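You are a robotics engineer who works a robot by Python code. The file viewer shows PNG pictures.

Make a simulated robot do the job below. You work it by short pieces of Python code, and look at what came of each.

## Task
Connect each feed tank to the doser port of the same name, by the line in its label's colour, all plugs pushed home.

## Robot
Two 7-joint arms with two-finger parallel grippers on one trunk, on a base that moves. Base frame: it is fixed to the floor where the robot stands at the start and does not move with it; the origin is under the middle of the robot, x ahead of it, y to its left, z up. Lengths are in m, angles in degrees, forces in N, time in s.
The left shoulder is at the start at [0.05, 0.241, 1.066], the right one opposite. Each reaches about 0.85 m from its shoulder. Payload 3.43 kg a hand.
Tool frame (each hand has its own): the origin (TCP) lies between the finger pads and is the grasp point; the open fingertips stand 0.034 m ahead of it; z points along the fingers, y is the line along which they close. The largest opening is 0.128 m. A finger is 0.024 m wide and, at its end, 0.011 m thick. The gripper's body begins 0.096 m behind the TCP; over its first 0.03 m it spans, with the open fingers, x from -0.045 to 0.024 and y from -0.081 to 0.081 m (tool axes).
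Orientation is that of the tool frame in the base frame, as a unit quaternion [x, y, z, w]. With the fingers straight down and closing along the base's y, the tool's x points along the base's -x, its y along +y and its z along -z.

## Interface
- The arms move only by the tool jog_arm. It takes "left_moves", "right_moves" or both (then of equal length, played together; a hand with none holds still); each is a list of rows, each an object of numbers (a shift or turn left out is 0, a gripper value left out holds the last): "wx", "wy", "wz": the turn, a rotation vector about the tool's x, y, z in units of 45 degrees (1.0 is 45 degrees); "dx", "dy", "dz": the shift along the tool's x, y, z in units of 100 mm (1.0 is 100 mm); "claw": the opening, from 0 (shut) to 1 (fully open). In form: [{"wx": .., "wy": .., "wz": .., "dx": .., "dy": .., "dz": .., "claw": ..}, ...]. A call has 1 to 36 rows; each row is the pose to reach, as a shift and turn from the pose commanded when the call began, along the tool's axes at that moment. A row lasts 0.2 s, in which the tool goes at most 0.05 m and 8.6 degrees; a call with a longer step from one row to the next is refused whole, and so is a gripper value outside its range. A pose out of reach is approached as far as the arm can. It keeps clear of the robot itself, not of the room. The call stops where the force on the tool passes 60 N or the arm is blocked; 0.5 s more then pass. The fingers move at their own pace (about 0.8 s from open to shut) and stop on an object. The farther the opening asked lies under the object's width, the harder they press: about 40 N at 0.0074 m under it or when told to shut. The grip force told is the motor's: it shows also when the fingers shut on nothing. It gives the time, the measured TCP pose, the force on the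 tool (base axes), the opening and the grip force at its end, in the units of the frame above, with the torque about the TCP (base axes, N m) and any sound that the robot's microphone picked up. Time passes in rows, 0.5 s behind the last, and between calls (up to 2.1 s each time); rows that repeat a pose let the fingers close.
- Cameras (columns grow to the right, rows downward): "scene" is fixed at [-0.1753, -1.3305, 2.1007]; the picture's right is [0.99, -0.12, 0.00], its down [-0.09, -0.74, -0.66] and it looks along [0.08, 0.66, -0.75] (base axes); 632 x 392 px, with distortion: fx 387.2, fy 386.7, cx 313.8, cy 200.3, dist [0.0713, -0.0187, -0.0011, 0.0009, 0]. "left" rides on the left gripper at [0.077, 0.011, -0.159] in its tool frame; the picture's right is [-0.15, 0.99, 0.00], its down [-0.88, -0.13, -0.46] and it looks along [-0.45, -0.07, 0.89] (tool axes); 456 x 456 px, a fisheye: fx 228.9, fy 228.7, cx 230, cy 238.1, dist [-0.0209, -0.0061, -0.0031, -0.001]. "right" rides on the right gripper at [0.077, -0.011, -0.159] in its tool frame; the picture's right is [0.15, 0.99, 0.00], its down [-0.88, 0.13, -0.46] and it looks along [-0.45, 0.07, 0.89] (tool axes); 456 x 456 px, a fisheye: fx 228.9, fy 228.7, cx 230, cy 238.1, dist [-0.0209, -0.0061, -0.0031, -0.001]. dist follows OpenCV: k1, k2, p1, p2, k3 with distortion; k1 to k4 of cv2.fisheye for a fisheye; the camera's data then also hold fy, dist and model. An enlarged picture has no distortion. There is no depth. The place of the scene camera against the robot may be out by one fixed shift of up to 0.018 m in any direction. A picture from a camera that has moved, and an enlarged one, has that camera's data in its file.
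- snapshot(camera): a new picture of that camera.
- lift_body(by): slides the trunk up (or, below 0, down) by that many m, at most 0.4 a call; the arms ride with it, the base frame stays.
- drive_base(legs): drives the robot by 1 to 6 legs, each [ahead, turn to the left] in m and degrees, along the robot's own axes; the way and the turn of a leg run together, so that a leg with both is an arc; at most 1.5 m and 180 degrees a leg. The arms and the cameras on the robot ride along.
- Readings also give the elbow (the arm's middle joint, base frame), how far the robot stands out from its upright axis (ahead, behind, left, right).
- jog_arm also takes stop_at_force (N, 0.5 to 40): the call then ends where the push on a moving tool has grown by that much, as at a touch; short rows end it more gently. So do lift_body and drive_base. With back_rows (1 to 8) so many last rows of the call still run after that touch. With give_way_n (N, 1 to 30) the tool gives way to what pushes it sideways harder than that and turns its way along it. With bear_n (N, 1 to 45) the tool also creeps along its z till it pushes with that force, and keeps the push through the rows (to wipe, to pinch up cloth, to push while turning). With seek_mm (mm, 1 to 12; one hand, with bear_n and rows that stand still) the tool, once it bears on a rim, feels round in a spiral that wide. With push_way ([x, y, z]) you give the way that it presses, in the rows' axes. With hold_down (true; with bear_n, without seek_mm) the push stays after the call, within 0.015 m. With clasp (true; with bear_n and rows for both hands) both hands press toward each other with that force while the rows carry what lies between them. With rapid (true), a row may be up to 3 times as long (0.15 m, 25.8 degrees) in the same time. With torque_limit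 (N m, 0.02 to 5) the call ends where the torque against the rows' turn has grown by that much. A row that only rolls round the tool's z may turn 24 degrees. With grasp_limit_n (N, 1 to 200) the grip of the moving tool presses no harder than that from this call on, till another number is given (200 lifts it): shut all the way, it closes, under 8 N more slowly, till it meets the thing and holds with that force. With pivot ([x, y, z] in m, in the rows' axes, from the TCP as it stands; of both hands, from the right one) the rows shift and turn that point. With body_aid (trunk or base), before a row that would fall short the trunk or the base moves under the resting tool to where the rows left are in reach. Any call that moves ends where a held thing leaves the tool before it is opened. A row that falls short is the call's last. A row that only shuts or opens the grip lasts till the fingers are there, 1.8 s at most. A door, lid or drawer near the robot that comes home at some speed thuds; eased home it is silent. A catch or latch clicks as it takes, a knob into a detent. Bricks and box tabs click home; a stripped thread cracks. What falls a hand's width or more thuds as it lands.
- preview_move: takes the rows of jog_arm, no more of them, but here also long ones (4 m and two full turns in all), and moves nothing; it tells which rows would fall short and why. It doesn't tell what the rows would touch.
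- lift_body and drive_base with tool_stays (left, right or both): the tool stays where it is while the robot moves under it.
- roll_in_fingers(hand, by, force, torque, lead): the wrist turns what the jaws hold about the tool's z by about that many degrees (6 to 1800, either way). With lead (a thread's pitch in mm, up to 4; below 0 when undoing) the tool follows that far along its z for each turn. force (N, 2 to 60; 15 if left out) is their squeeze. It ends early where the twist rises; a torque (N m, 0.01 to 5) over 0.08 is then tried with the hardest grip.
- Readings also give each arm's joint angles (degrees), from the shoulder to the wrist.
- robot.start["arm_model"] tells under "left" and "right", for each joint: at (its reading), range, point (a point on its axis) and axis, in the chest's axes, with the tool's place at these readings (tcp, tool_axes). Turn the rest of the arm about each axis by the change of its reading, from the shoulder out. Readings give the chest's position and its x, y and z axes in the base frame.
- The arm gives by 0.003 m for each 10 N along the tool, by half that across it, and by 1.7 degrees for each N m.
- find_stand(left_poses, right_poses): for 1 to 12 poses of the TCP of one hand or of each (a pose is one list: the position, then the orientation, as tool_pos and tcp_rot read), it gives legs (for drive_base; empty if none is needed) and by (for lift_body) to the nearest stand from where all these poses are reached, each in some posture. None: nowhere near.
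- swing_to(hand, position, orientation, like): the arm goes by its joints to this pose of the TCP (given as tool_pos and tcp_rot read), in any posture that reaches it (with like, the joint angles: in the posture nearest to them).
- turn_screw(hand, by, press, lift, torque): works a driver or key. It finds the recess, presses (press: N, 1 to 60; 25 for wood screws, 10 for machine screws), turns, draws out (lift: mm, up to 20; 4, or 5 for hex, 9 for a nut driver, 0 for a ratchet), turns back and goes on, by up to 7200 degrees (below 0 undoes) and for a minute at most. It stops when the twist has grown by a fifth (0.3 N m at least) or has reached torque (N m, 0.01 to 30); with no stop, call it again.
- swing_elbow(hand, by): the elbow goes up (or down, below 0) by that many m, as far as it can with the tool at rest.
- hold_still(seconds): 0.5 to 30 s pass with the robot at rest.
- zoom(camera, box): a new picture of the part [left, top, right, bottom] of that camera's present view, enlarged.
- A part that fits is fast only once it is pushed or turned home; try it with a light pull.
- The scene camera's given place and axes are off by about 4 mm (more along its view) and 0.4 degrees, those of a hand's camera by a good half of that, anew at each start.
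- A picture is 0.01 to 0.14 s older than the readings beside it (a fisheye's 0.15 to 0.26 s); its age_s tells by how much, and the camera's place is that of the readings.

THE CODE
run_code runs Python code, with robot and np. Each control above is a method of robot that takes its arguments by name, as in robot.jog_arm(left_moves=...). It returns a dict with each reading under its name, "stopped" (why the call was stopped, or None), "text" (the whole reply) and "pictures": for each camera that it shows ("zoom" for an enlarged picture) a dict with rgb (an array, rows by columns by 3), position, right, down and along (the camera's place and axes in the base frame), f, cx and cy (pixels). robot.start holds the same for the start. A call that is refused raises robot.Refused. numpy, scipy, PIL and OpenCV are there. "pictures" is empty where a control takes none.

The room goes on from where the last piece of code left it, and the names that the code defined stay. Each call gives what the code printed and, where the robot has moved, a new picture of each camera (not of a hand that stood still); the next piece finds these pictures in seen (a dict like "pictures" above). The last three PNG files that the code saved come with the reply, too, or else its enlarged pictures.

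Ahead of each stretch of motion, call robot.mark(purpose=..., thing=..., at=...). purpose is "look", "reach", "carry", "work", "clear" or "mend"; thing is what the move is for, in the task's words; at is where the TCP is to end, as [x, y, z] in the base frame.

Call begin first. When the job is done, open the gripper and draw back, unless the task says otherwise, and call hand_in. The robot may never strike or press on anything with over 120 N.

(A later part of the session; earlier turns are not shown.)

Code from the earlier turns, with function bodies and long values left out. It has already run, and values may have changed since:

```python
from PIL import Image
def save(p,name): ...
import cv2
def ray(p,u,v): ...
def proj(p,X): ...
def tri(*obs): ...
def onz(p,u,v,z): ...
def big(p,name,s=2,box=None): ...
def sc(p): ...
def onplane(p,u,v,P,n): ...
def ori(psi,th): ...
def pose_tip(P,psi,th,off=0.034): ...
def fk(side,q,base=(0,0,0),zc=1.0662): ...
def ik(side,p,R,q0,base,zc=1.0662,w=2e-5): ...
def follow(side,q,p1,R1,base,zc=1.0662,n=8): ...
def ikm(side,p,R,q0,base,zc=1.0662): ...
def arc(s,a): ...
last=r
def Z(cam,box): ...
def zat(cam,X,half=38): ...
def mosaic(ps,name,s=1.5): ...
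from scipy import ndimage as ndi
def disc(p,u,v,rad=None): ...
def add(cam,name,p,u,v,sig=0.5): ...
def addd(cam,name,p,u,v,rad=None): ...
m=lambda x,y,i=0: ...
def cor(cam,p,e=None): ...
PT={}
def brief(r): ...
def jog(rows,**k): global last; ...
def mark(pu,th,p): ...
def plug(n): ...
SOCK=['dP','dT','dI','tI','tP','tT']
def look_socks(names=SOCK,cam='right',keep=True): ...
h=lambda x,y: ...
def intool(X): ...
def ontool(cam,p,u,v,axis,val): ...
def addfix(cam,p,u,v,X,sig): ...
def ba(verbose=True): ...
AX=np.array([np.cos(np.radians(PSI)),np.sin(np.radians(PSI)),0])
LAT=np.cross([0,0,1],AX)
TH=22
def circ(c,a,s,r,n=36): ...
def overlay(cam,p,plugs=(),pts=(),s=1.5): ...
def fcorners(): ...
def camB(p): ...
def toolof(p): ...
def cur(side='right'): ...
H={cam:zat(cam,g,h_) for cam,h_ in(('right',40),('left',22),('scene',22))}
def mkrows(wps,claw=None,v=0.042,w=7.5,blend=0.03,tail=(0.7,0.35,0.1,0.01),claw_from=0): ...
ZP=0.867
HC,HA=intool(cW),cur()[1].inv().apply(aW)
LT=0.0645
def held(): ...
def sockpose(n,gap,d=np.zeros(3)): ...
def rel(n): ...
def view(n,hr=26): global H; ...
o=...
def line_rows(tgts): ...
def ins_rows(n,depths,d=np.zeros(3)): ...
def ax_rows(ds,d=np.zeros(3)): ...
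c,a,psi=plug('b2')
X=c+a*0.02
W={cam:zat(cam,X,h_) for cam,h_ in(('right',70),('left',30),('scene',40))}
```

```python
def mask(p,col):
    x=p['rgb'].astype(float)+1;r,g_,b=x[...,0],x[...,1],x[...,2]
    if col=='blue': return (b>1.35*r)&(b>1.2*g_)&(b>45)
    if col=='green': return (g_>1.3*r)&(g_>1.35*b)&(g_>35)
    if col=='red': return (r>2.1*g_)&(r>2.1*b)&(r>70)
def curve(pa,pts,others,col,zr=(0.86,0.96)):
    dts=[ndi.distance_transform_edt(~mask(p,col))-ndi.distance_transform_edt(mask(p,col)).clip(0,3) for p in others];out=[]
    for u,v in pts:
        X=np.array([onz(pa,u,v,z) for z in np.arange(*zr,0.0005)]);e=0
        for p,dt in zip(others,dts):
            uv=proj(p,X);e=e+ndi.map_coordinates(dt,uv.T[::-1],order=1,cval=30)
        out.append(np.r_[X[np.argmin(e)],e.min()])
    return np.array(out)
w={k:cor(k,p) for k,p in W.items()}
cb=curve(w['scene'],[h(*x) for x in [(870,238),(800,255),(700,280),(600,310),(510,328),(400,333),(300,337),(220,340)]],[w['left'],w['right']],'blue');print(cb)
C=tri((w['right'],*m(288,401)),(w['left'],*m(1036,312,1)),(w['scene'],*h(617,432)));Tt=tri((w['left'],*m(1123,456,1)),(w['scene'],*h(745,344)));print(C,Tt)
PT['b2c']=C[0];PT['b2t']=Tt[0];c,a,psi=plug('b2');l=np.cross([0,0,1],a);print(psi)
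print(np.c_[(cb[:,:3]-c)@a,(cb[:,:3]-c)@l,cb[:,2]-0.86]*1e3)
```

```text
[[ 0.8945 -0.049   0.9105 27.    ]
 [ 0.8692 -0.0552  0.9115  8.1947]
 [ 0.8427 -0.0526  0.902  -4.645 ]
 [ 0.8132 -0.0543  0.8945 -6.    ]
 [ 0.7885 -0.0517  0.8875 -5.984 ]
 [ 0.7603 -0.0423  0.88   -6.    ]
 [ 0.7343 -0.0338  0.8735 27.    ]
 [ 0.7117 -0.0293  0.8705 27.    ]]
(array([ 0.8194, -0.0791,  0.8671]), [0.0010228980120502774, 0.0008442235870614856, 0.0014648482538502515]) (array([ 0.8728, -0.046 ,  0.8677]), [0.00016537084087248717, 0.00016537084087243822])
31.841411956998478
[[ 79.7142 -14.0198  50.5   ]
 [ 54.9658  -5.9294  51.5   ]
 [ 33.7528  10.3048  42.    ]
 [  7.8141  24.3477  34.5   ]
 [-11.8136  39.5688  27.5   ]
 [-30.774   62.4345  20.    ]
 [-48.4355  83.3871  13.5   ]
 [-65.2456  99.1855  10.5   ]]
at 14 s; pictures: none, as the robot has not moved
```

```python
p,R=cur()
hv=c-a*0.004-l*0.003;hv[2]=0.902;hov=pose_tip(hv,psi,TH)
w1=(p-AX*0.018+[0,0,0.028],R);w2=pose_tip(hv+[0.008,0,0.03],psi-3,TH)
rows=[{'claw':0.19}]+mkrows([w1,w2,hov],v=0.035,blend=0.018)
print(len(rows),robot.preview_move(right_moves=rows)['text'])
mark('clear','blue line plug in the doser port TRACE',p);jog(rows[:1])
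mark('reach','blue line, plug for the tank',hov[0]);jog(mkrows([w1,w2,hov],v=0.035,blend=0.018))
def viewp(n,hr=50):
    global W,w
    c,a,psi=plug(n);X=c+a*0.03
    W={cam:zat(cam,X,h_) for cam,h_ in(('right',hr),('left',22),('scene',30))};w={k:cor(k,p) for k,p in W.items()}
    mosaic([overlay('right',W['right'],[(c,a)]),overlay('left',W['left'],[(c,a)])],'a.png',1);Image.fromarray(overlay('scene',W['scene'],[(c,a)],s=2)).save('b.png')
viewp('b2')
```

```text
10 every row is in reach
t 14.8 stopped None tcp [ 0.9048 -0.048   0.9407] tip [ 0.9173 -0.0461  0.9091] yaw 7.67 tilt 21.85 roll 0.30
  F [-0.1, -0.6, -0.4] M [-0.01, -0.03, 0.03] w 0.0241 0.0 q [-42.8, 131.5, 34.7, 85.6, 105.6, -61.6, 44.8] chest [0.2005, 0.0494, 1.0673]
  > right_mean force: [0.35, 0.01, -0.85]
  > right joints allow a turn about the tool's z of: [130.0, -210.0]
t 17.1 stopped None tcp [ 0.8041 -0.0905  0.9353] tip [ 0.8148 -0.0839  0.9038] yaw 31.63 tilt 21.87 roll 0.03
  F [-0.7, 0.5, 0.2] M [-0.02, -0.03, 0.0] w 0.0241 0.1 q [-22.0, 107.2, 27.8, 110.6, 97.1, -69.0, 26.0] chest [0.2005, 0.0494, 1.0673]
  > right joints allow a turn about the tool's z of: [150.0, -190.0]
at 17 s; pictures: scene, right, a.png, b.png
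```

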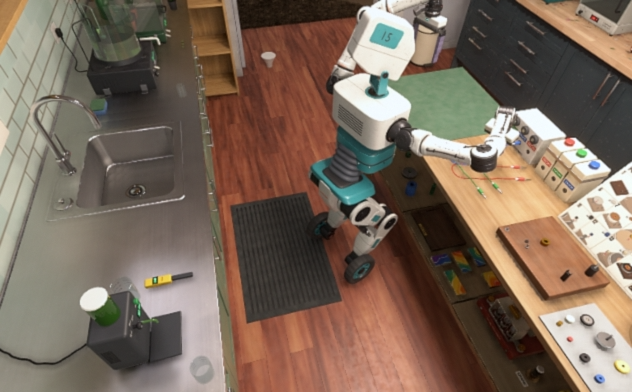

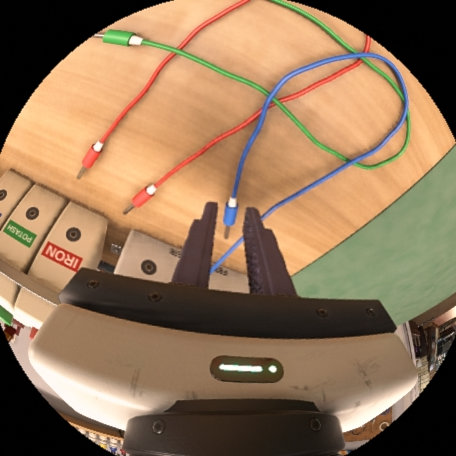

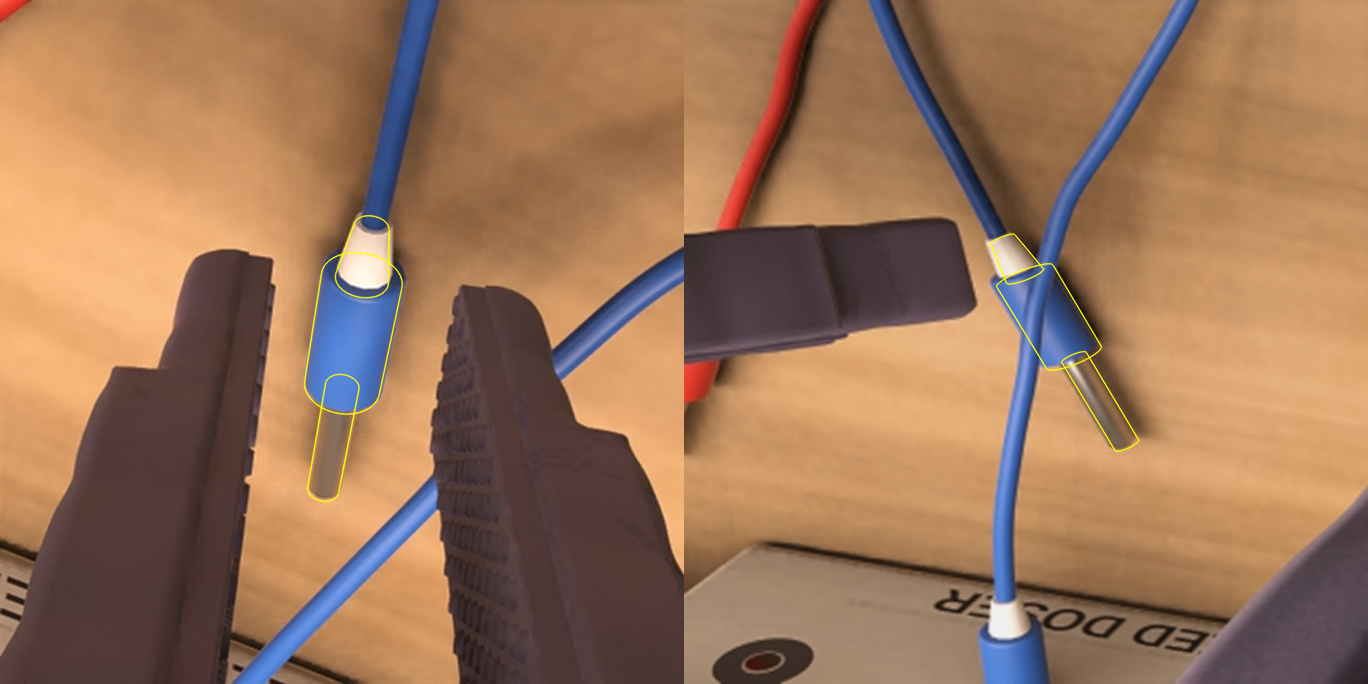

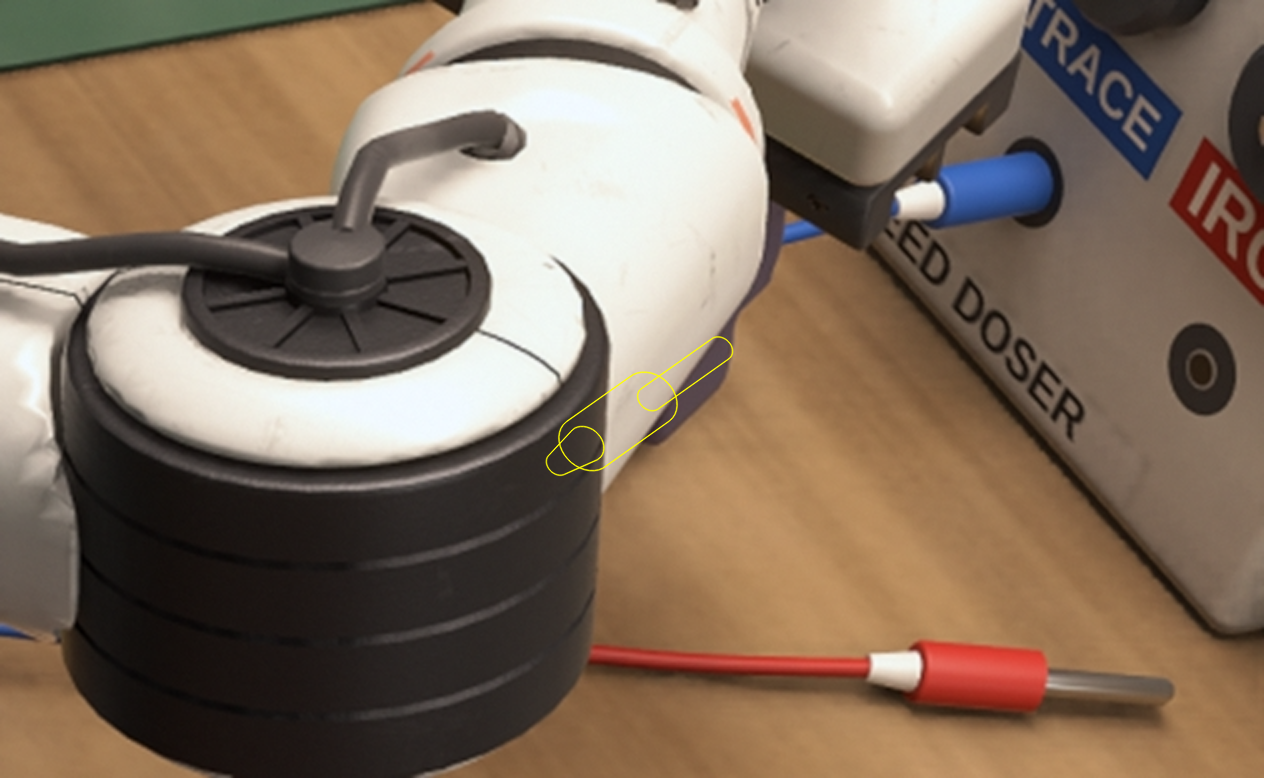

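```python
SG=0.021;ZG=0.8665
g=c+a*SG;g[2]=ZG;G=pose_tip(g,psi,TH)
mid=c+a*0.004;mid[2]=0.879
mark('reach','blue line, plug for the tank',G[0])
jog(mkrows([pose_tip(mid,psi,TH),G],v=0.02,blend=0.012,tail=(0.7,0.35,0.1)));print(g)
assert np.linalg.norm(last['right_force'])<4
jog([{'claw':0.0}]);viewp('b2',40)
```

```text
t 18.3 stopped None tcp [ 0.8267 -0.076   0.898 ] tip [ 0.8377 -0.0693  0.8665] yaw 32.11 tilt 22.25 roll -0.27
  F [0.7, -0.8, -0.1] M [0.01, 0.0, -0.03] w 0.0241 0.1 q [-31.3, 112.3, 27.7, 107.1, 96.6, -59.2, 26.1] chest [0.2005, 0.0493, 1.0673]
  > right joints allow a turn about the tool's z of: [170.0, -200.0]
[ 0.8373 -0.068   0.8665]
t 19.1 stopped None tcp [ 0.8268 -0.076   0.898 ] tip [ 0.8378 -0.0693  0.8665] yaw 32.12 tilt 22.26 roll -0.28
  F [0.3, -0.8, -0.3] M [0.0, -0.02, 0.0] w 0.0123 40.3 q [-31.3, 112.3, 27.7, 107.1, 96.6, -59.2, 26.1] chest [0.2005, 0.0494, 1.0673]
  > right_mean force: [0.19, -0.47, 0.12]
  > right joints allow a turn about the tool's z of: [170.0, -200.0]
at 19 s; pictures: scene, right, a.png, b.png
```

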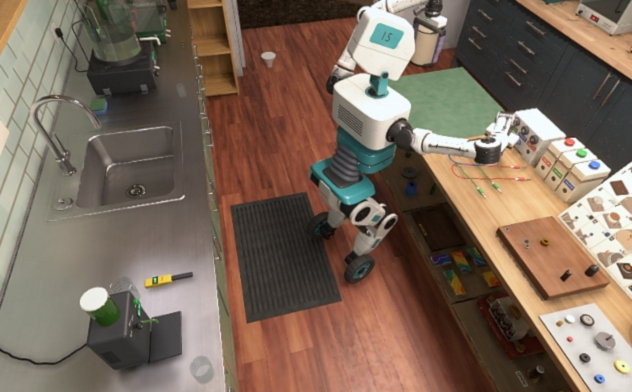

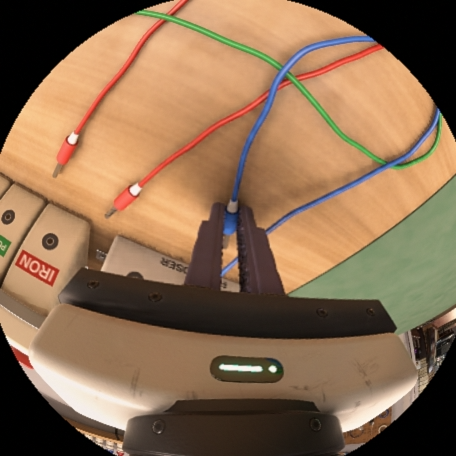

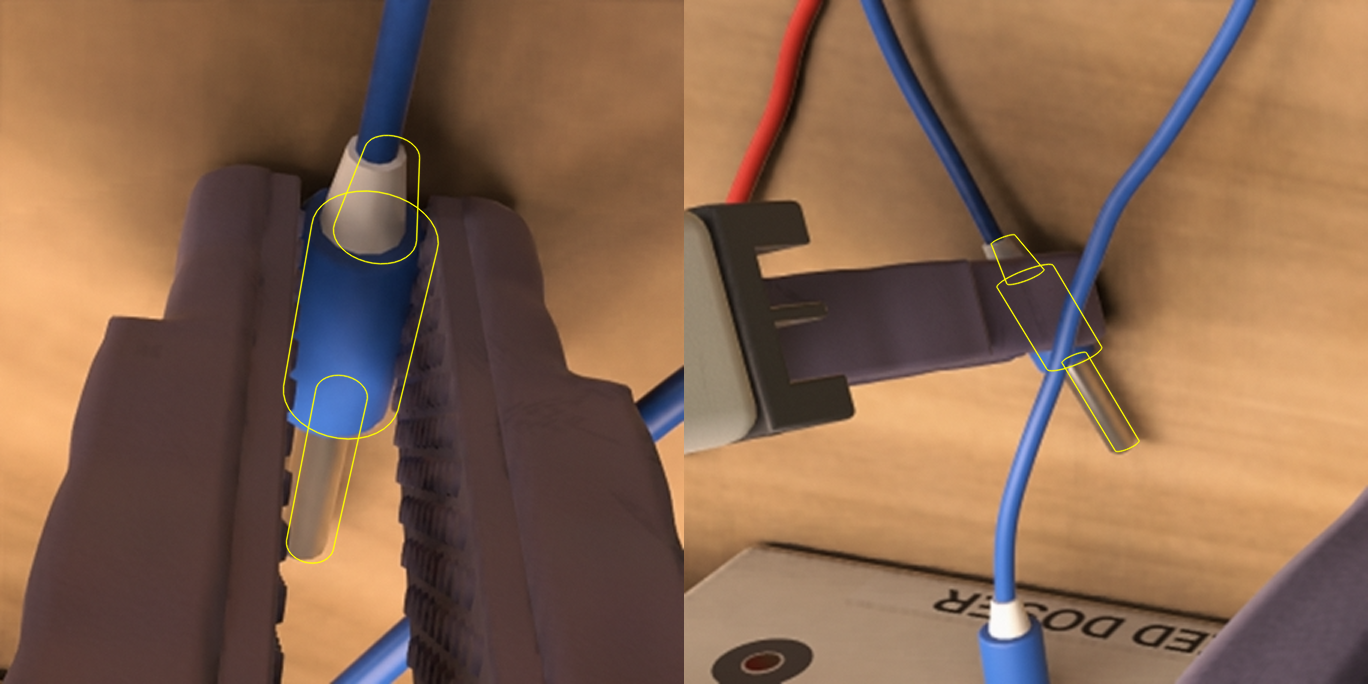

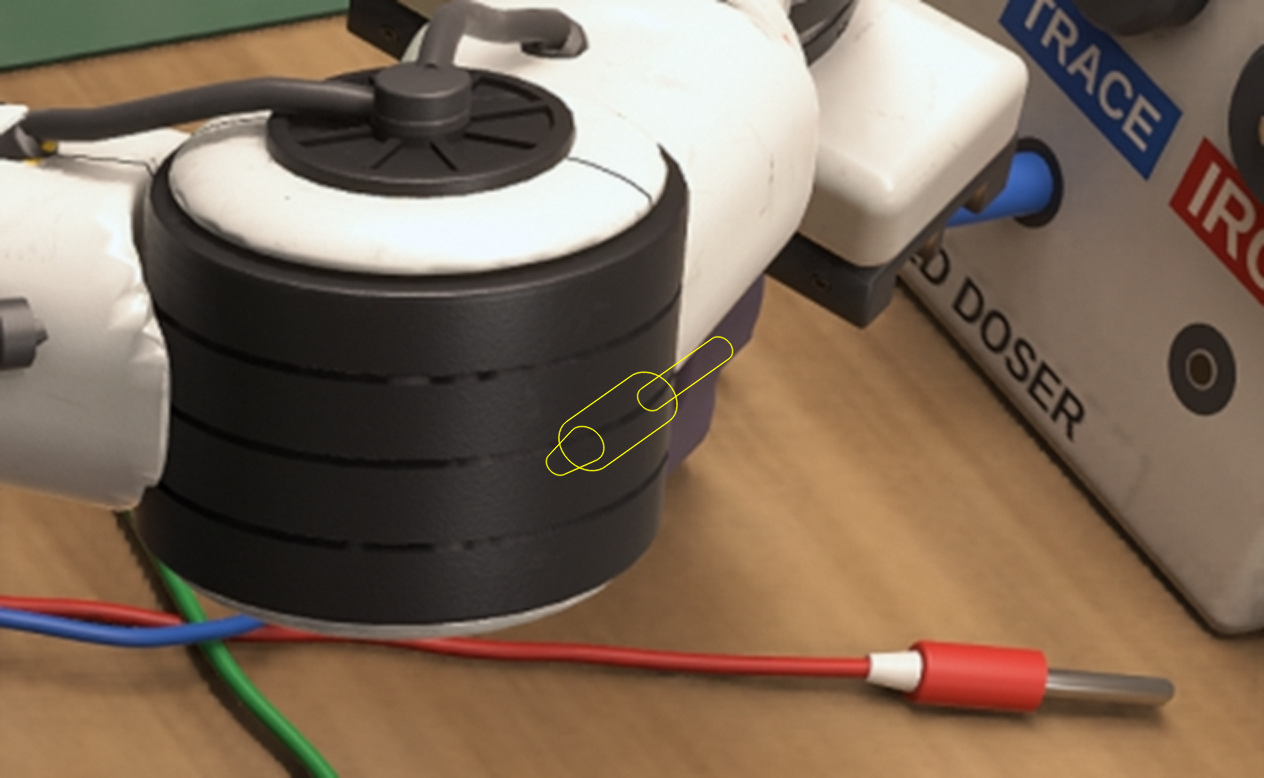

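```python
def setheld(p,u,v):
    global HC,HA
    cW=onz(cor('right',p),u,v,ZP);yv=cur()[1].apply([0,1,0]);aW=np.cross(yv,[0,0,1]);aW/=np.linalg.norm(aW)
    HC,HA=intool(cW),cur()[1].inv().apply(aW);print(HC,HA);HC[1]=0
setheld(W['right'],*m(376,150))
A1=zat('left',[1.0,-0.42,0.95],35);A2=sc(Z('scene',[540,140,632,230]));A3=zat('right',[1.0,-0.42,0.95],45)
mosaic([A1,A2],'a.png',1.5);big(A3,'b.png',1)
```

```text
[ 0.0191 -0.0001  0.0257] [-0.9255  0.      0.3788]
at 19 s; pictures: a.png, b.png
```

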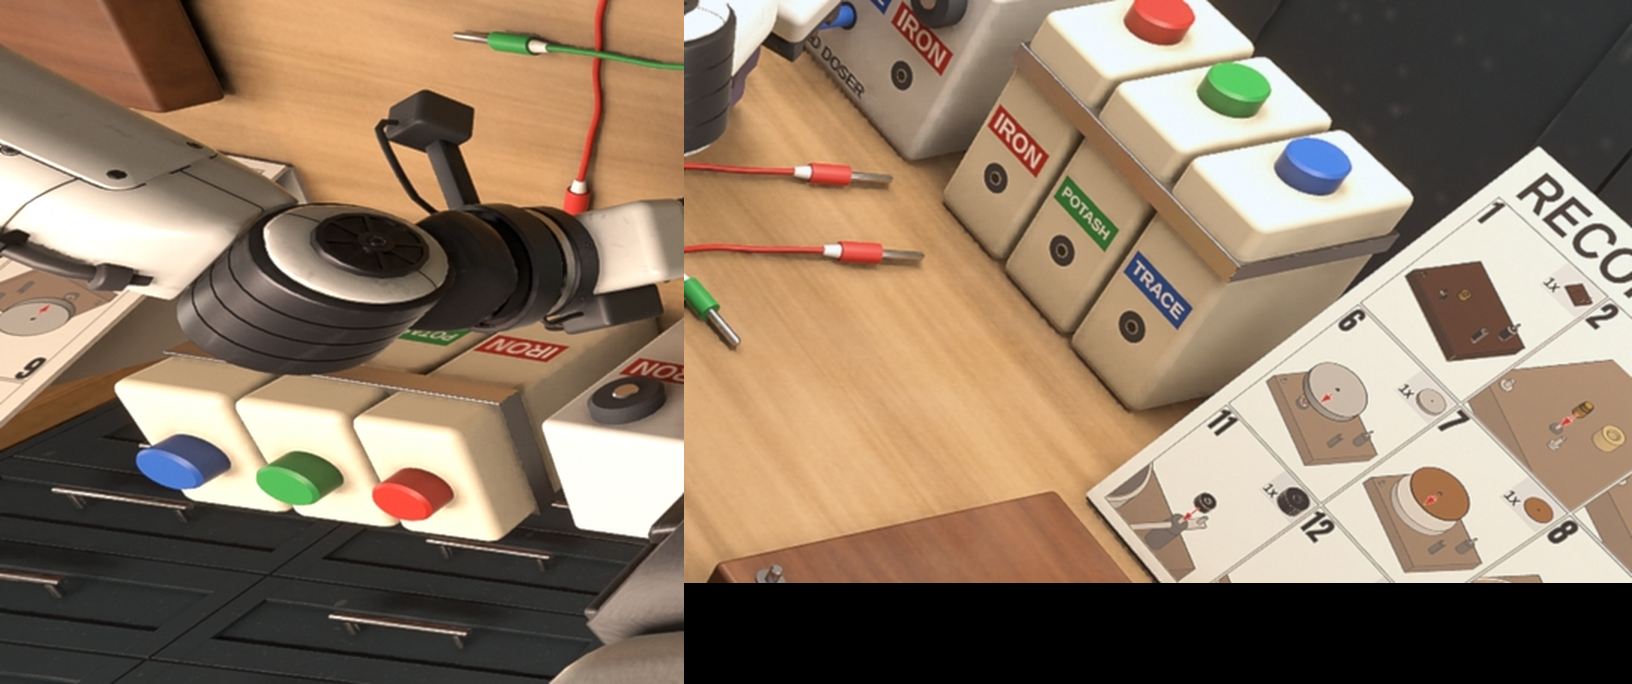

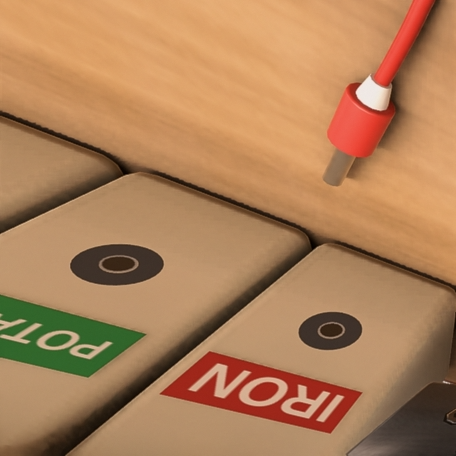

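```python
a2=cor('scene',A2);B0=onz(a2,*m(1088,492,1),0.862);B1=onplane(a2,*m(1540,148,1),B0,LAT);print(B0,B1,(B0-PT['tT'])@LAT)
assert B1[0]>1.05
p,R=cur();T=sockpose('tT',0.008)
w1=(p+[-0.002,-0.018,0.018],R)
w2=(np.array([0.835,-0.17,0.965]),ori(18,TH))
w3=sockpose('tT',0.04,np.array([0,0,0.01]))
rows=mkrows([w1,w2,w3,T],v=0.035,blend=0.025)
pv=robot.preview_move(right_moves=rows)['text'];print(len(rows),pv);assert 'every' in pv
mark('carry','blue line plug to the tank TRACE',T[0]);jog(rows);rel('tT');view('tT')
```

```text
[ 0.9189 -0.4425  0.862 ] [ 1.0694 -0.4225  1.1206] -0.08202447019349533
14 every row is in reach
t 22.4 stopped None tcp [ 0.9092 -0.3593  0.9393] tip [ 0.922  -0.3575  0.9078] yaw 7.54 tilt 22.30 roll 0.18
  F [-0.4, 0.3, 0.2] M [-0.02, 0.01, -0.05] w 0.0123 40.0 q [-11.4, 95.6, 21.3, 69.5, 91.1, -78.7, 1.7] chest [0.2005, 0.0494, 1.0678]
  > right joints allow a turn about the tool's z of: [170.0, -170.0]
pin tip rel. socket mm: along -8.7 left 1.8 up -1.4; pitch 0.04 yaw -0.02
at 22 s; pictures: scene, right, a.png, b.png
```

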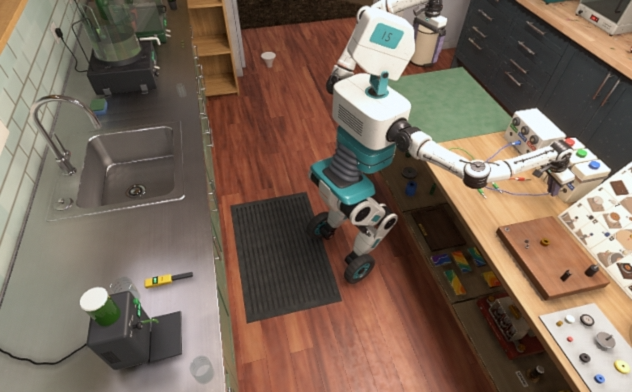

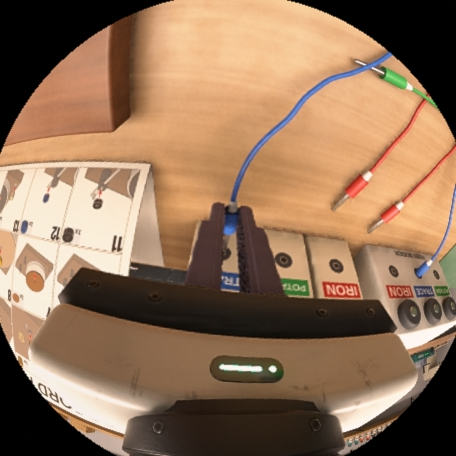

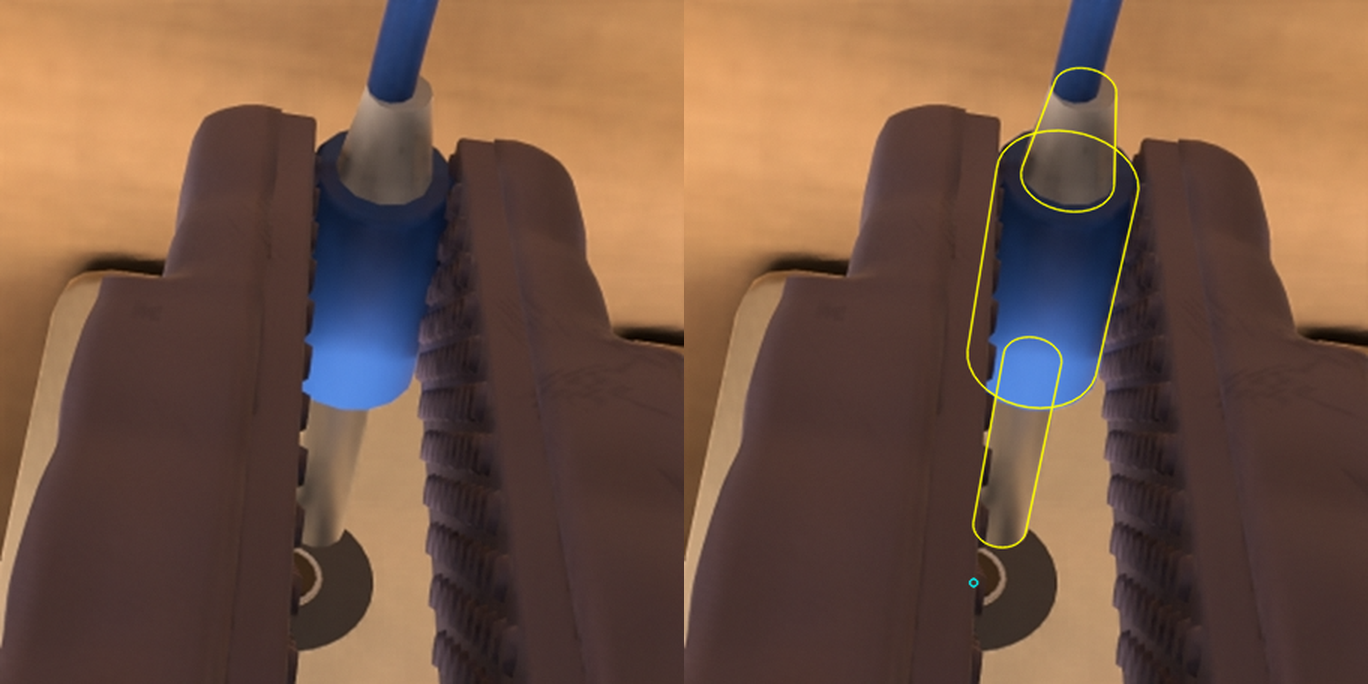

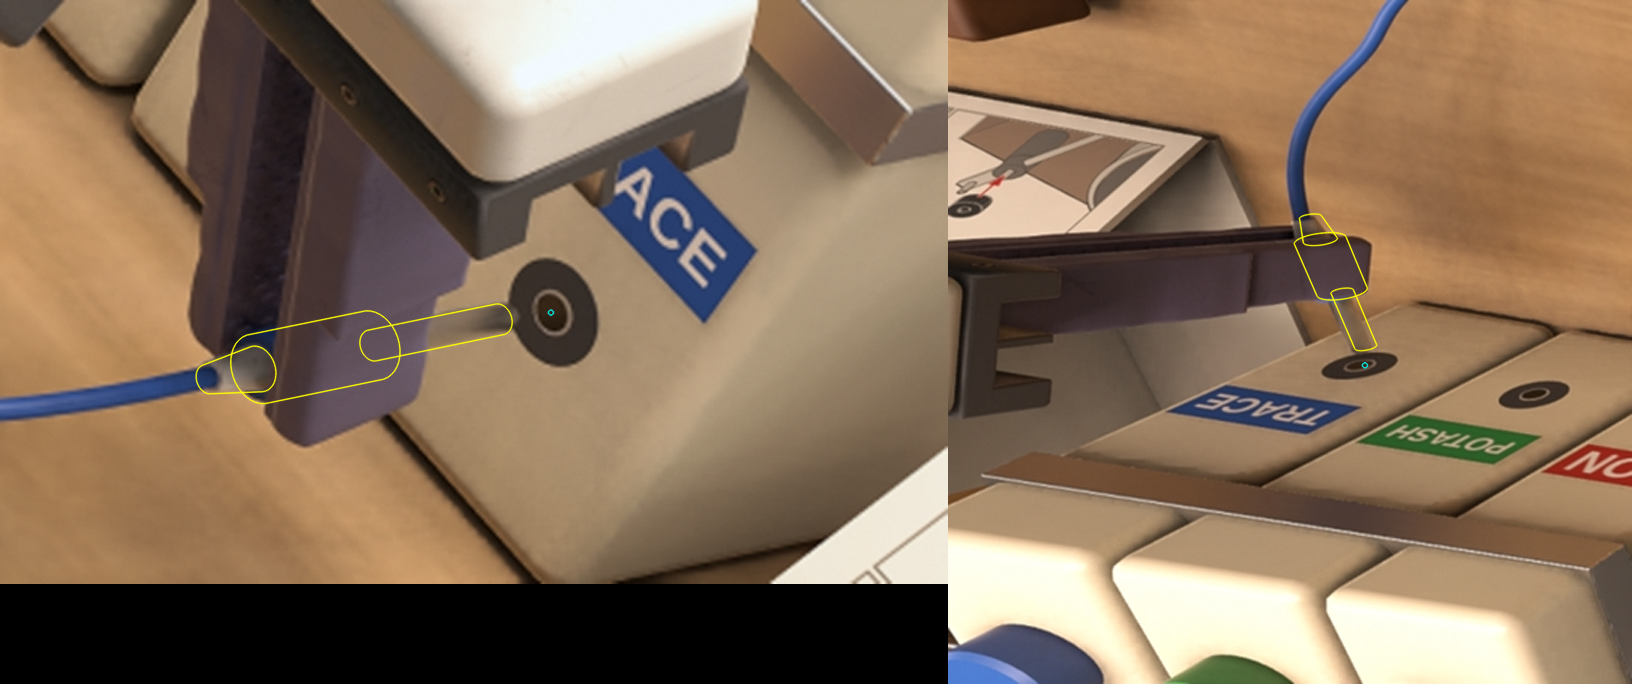

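```python
look_socks(['tP','tI','dI']);add('right','tT',H['right'],*m(294,580),.4);ba(SOCK);rel('tT')
def depth(n):
    c,a=held();return (c+a*LT-PT[n])@AX*1e3
def insert(n,label,d=np.zeros(3)):
    mark('work',label,sockpose(n,-0.0285)[0])
    jog(ins_rows(n,[-0.005,-0.0025,0,0.002,0.005,0.009,0.012],d),stop_at_force=6);rel(n)
    if last['stopped'] or depth(n)<8: print('NOT IN');return False
    jog(ax_rows([4,8,12,15,17,19,20.5,22]),stop_at_force=16);rel(n)
    if 'snap' not in last['text']: print('NO SNAP');return False
    f=-np.array(last['right_force'])@AX;b=(f+3.5)/1.95
    mark('work',label+', light pull',cur()[0])
    jog(ax_rows([-b*.5,-b*.85,-b]));rel(n);return True
ok=insert('tT','blue line plug into the tank TRACE');view('tT')
```

```text
tP off mm 6.1 [1.669 1.327] 0.719 False
tI off mm 1.6 [0.997 0.991] 1.0 True
dI off mm 2.0 [0.997 0.99 ] 1.0 True
dI [ 0.9413 -0.1092  0.9103] [0.5 0.4 0.5] [0.1 1.7 1.7 0.5 0.2 0.1]
dP [0.9241 0.0218 0.9103] [0.6 0.5 0.5] [0.1 0.1]
dT [ 0.9327 -0.0437  0.9103] [0.5 0.4 0.5] [0.1 0.2 1.5 0.7 0.3]
tI [ 0.9553 -0.2142  0.9099] [0.5 0.4 0.5] [0.3 0.7 1.5 1.7 0.7 0.1 0.2 0.2]
tP [ 0.9644 -0.2833  0.9099] [0.5 0.4 0.5] [0.1 0.6 0.4 0.3 0.1]
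tT [ 0.9735 -0.3525  0.9099] [0.6 0.5 0.6] [0.3 0.4 0.2 0.1 0.1 0.6]
{'scene': array([ 0.001 , -0.0015, -0.0021, -0.0031,  0.0012, -0.0072]), 'right': array([-0.0012, -0.0002, -0.0004,  0.0016,  0.0032,  0.0006]), 'left': array([-0.0002,  0.0006, -0.0007, -0.0011,  0.0004, -0.0029])}
pin tip rel. socket mm: along -8.0 left 1.8 up -1.6; pitch 0.04 yaw -0.02
t 24.1 stopped None tcp [ 0.9274 -0.3591  0.94  ] tip [ 0.9398 -0.3574  0.9084] yaw 7.58 tilt 21.60 roll 0.11
  F [-3.3, 0.2, -0.2] M [-0.02, 0.16, -0.04] w 0.0123 39.7 q [-23.1, 103.4, 22.3, 62.2, 102.2, -72.7, -1.7] chest [0.2002, 0.0493, 1.0678]
  > right joints allow a turn about the tool's z of: [170.0, -170.0]
pin tip rel. socket mm: along 9.6 left -0.5 up -1.6; pitch -0.66 yaw 0.02
t 26.1 stopped None tcp [ 0.9472 -0.3564  0.9404] tip [ 0.9594 -0.3548  0.9087] yaw 7.43 tilt 21.28 roll 0.11
  F [-13.1, -2.2, -0.2] M [-0.03, 0.33, 0.03] w 0.0123 40.2 q [-34.0, 109.1, 25.3, 54.4, 110.8, -70.0, -5.7] chest [0.2007, 0.0502, 1.0663]
  > right joints allow a turn about the tool's z of: [180.0, -160.0]
  > heard: snap
pin tip rel. socket mm: along 29.4 left -0.6 up -1.4; pitch -0.99 yaw -0.13
t 27.0 stopped None tcp [ 0.9458 -0.3574  0.9402] tip [ 0.9587 -0.3557  0.9088] yaw 7.39 tilt 22.46 roll -0.06
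  F [5.8, -0.5, -2.4] M [-0.06, -0.08, -0.11] w 0.0123 40.1 q [-29.9, 106.9, 24.1, 57.8, 107.4, -69.4, -3.8] chest [0.2025, 0.0501, 1.0668]
  > right joints allow a turn about the tool's z of: [180.0, -170.0]
pin tip rel. socket mm: along 28.6 left -1.4 up -0.5; pitch 0.20 yaw -0.18
at 27 s; pictures: scene, right, a.png, b.png
```

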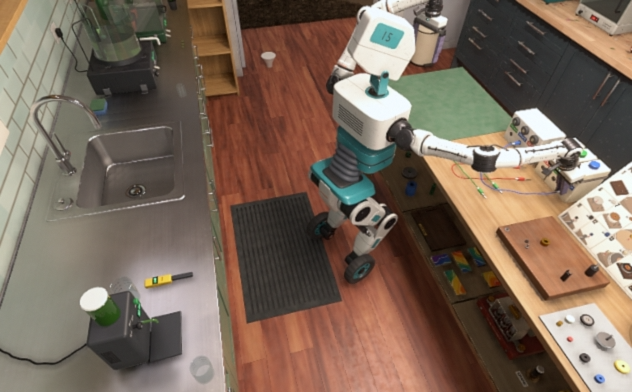

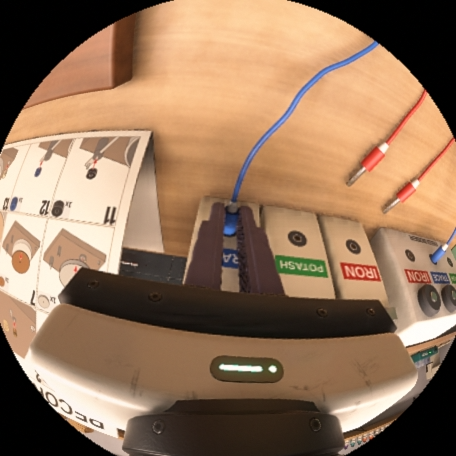

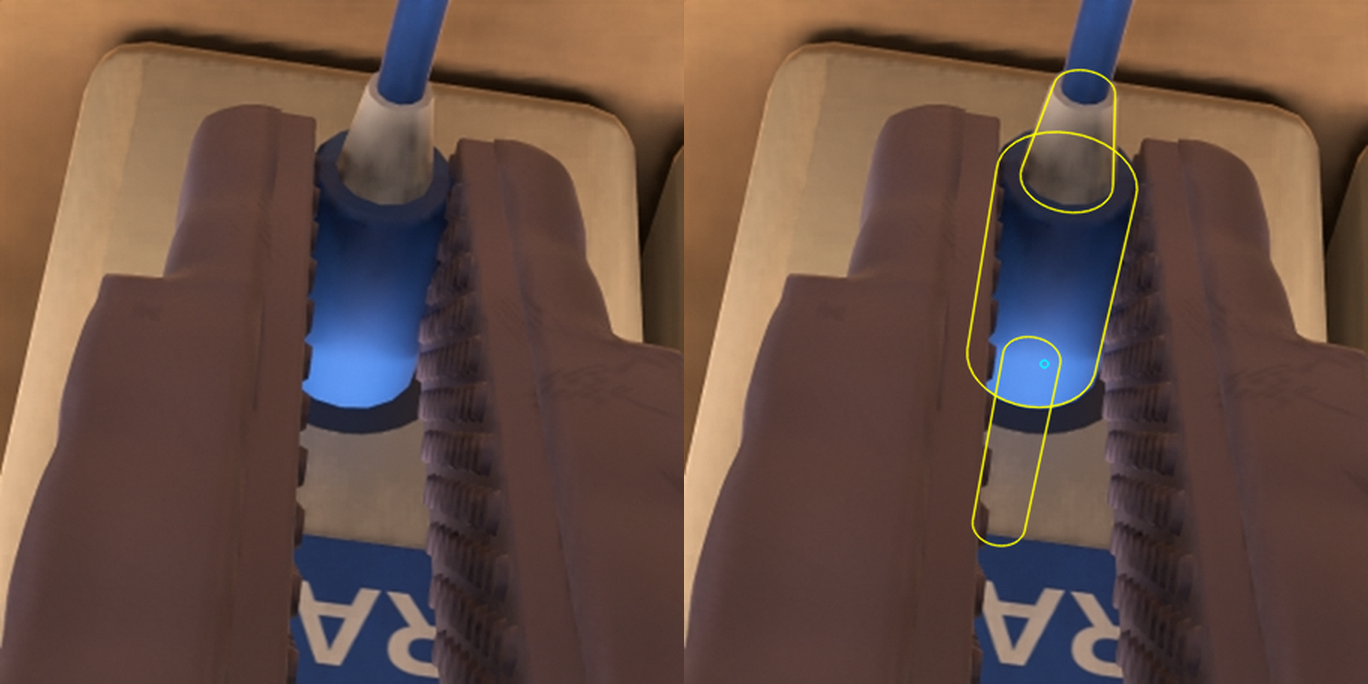

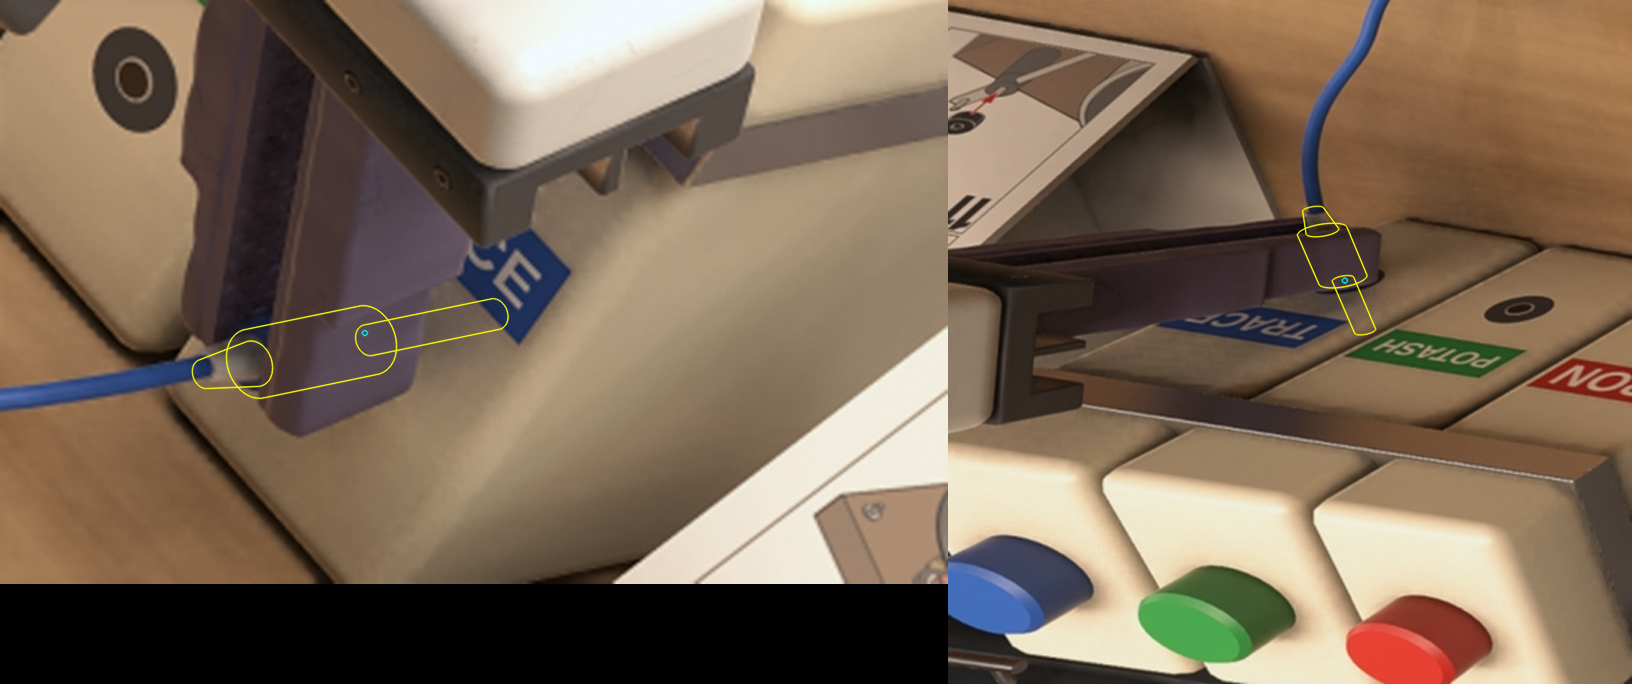

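```python
def overview():
    global O,o
    O={'left':zat('left',[0.78,-0.15,0.87],62),'scene':zat('scene',[0.79,-0.16,0.88],66)};o={k:cor(k,p) for k,p in O.items()}
    big(O['left'],'a.png');big(O['scene'],'b.png')
overview()
def topview(cam,name,x=(0.55,1.0),y=(-0.42,0.1),z=0.865,res=0.0005,half=22):
    xs=np.arange(x[1],x[0],-res);ys=np.arange(y[1],y[0],-res);Y,X=np.meshgrid(ys,xs);out=np.zeros(X.shape+(3,),np.uint8);k=150
    for i in range(0,len(xs),k):
        for j in range(0,len(ys),k):
            P=np.stack([X[i:i+k,j:j+k],Y[i:i+k,j:j+k],np.full(X[i:i+k,j:j+k].shape,z)],-1)
            p=zat(cam,P.reshape(-1,3).mean(0),half);uv=proj(cor(cam,p),P.reshape(-1,3)).reshape(P.shape[:2]+(2,)).astype(np.float32)
            out[i:i+k,j:j+k]=cv2.remap(p['rgb'],uv[...,0],uv[...,1],cv2.INTER_LINEAR)
    for xv in np.arange(0.6,1.0,0.1): cv2.putText(out,'%.1f'%xv,(0,int((x[1]-xv)/res)),0,0.5,(0,0,0),1);out[int((x[1]-xv)/res),::6]=0
    for yv in np.arange(-0.4,0.09,0.1): cv2.putText(out,'%.1f'%yv,(int((y[1]-yv)/res),out.shape[0]-5),0,0.5,(0,0,0),1);out[::6,int((y[1]-yv)/res)]=0
    Image.fromarray(out).save(name)
topview('left','c.png')
```

```text
at 27 s; pictures: a.png, b.png, c.png
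```

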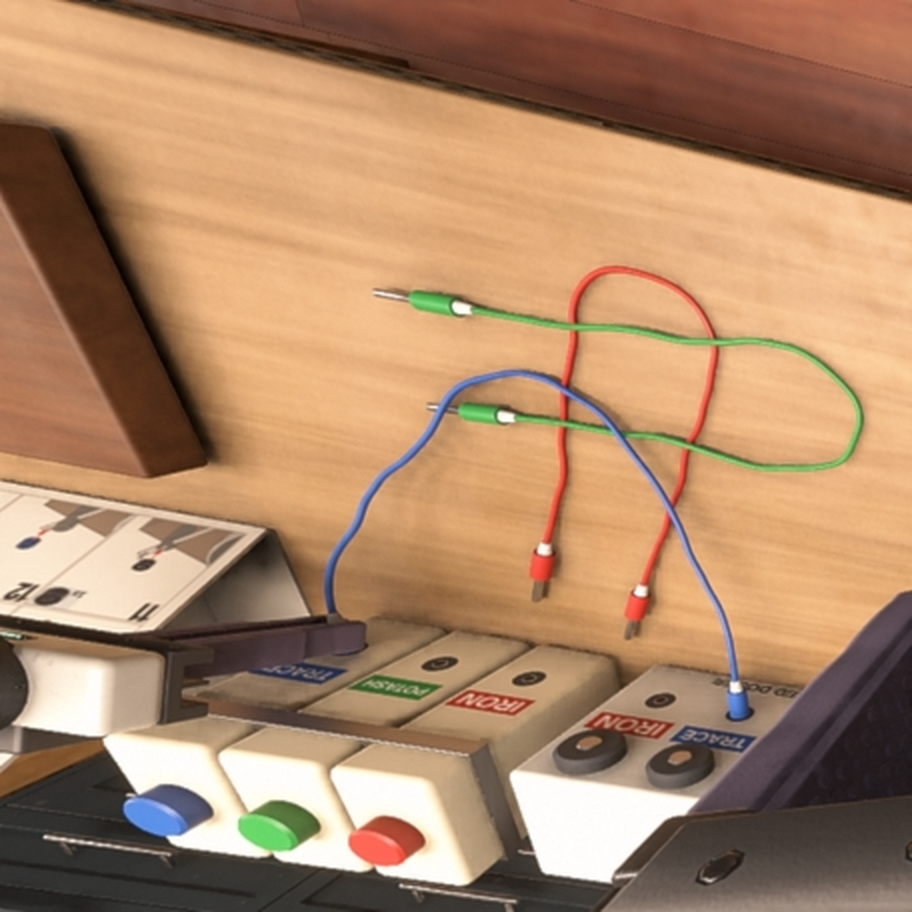

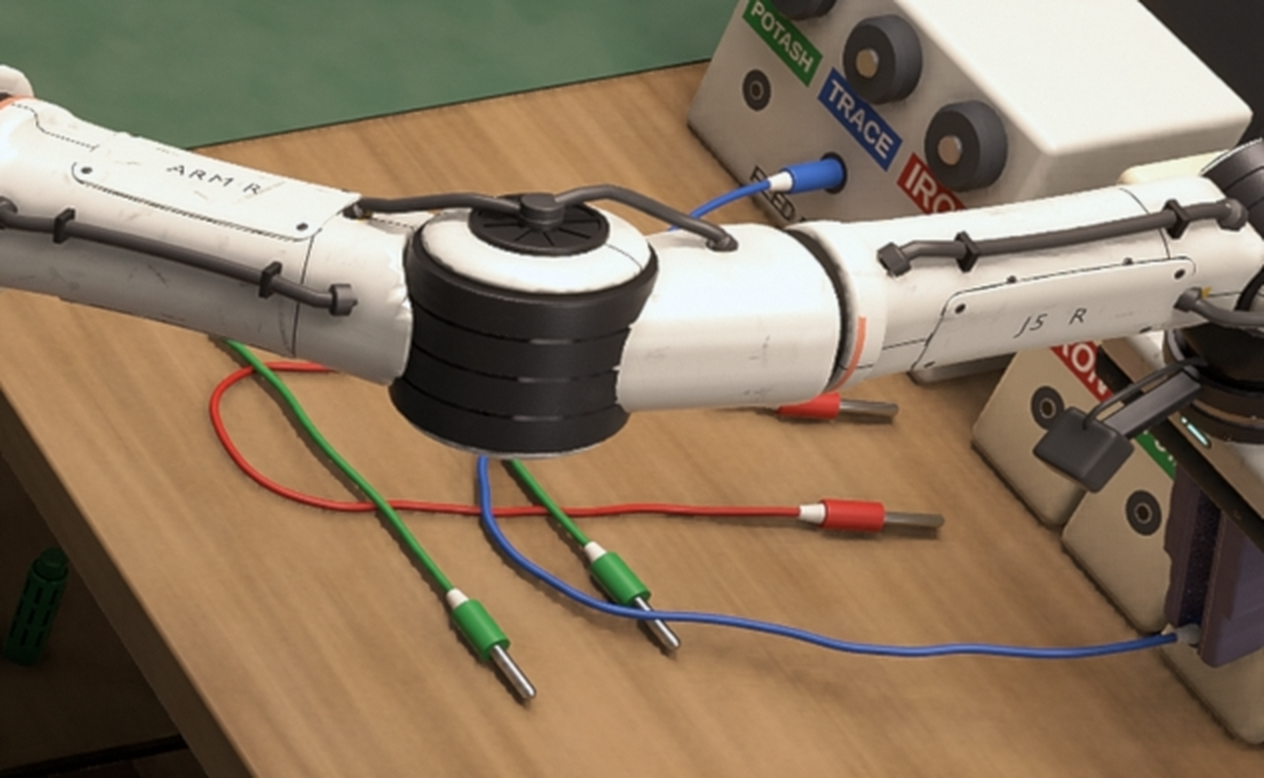

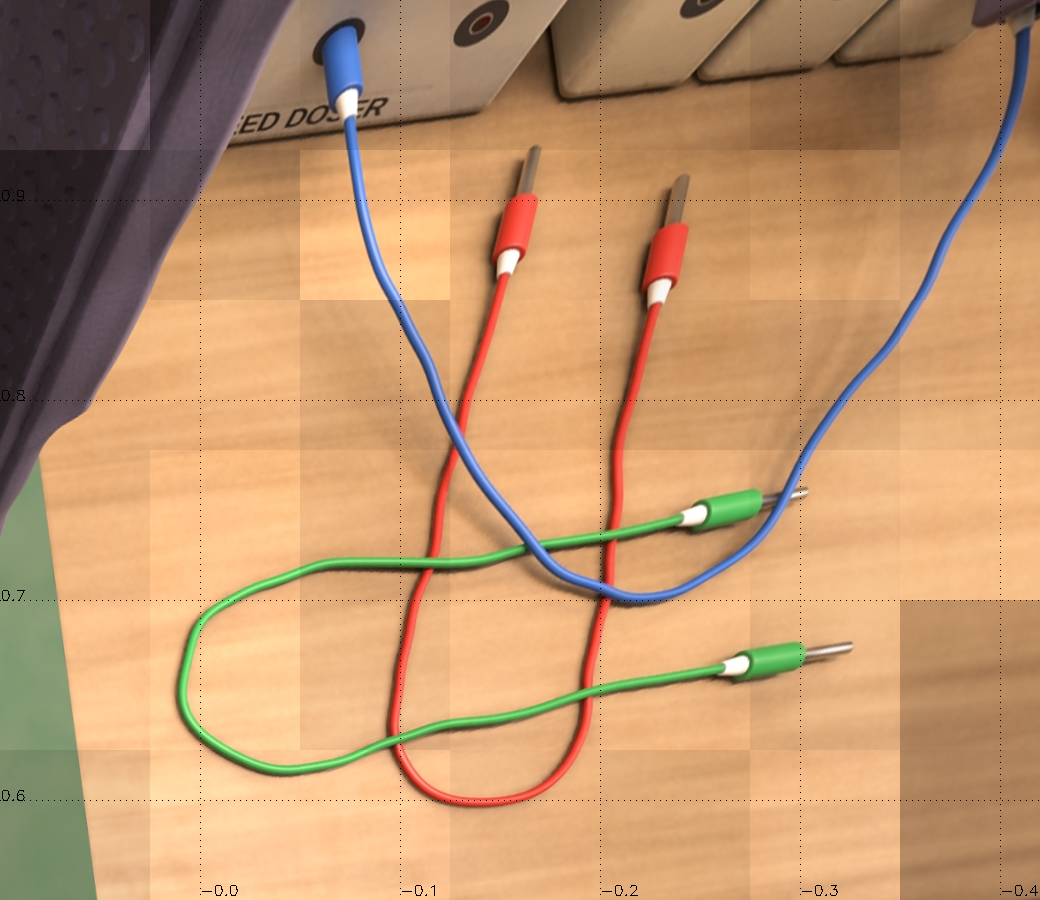

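```python
viewp('g2')
p_=w['scene'];mk=mask(p_,'blue');from scipy.ndimage import distance_transform_edt as edt
dt=edt(mk);ys,xs=np.nonzero((dt>=ndi.maximum_filter(dt,3))&(dt>2));idx=np.argsort(xs+ys);pts=list(zip(xs[idx],ys[idx]))[::max(1,len(xs)//16)]
wl=cor('left',zat('left',[0.75,-0.26,0.88],26))
cb=curve(p_,pts,[wl],'blue',(0.86,0.92));c,a,psi=plug('g2');l=np.cross([0,0,1],a);print(c,psi)
print(np.c_[cb[:,:2]*1e3,(cb[:,:3]-c)@a*1e3,(cb[:,:3]-c)@l*1e3,(cb[:,2]-0.86)*1e3,cb[:,3]].round(0))
```

```text
[ 0.7394 -0.2375  0.8676] -77.73048832904345
[[ 687. -209.  -39.  -45.   41.   -3.]
 [ 691. -213.  -34.  -42.   26.   -3.]
 [ 698. -212.  -34.  -35.   10.   -3.]
 [ 702. -226.  -19.  -34.    4.   -3.]
 [ 704. -238.   -7.  -34.    4.   -3.]
 [ 718. -262.   19.  -26.    6.   -3.]
 [ 733. -279.   39.  -15.    8.   -3.]
 [ 746. -285.   48.   -4.   11.   -3.]
 [ 754. -289.   53.    4.   12.   -3.]
 [ 764. -292.   59.   13.   14.   -3.]
 [ 777. -298.   67.   24.   16.   -3.]
 [ 790. -307.   78.   35.   19.   -3.]
 [ 805. -317.   92.   47.   21.   -3.]
 [ 816. -326.  103.   56.   24.   -3.]
 [ 826. -330.  109.   64.   26.   -3.]
 [ 834. -334.  114.   72.   28.   -3.]]
at 27 s; pictures: a.png, b.png
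```

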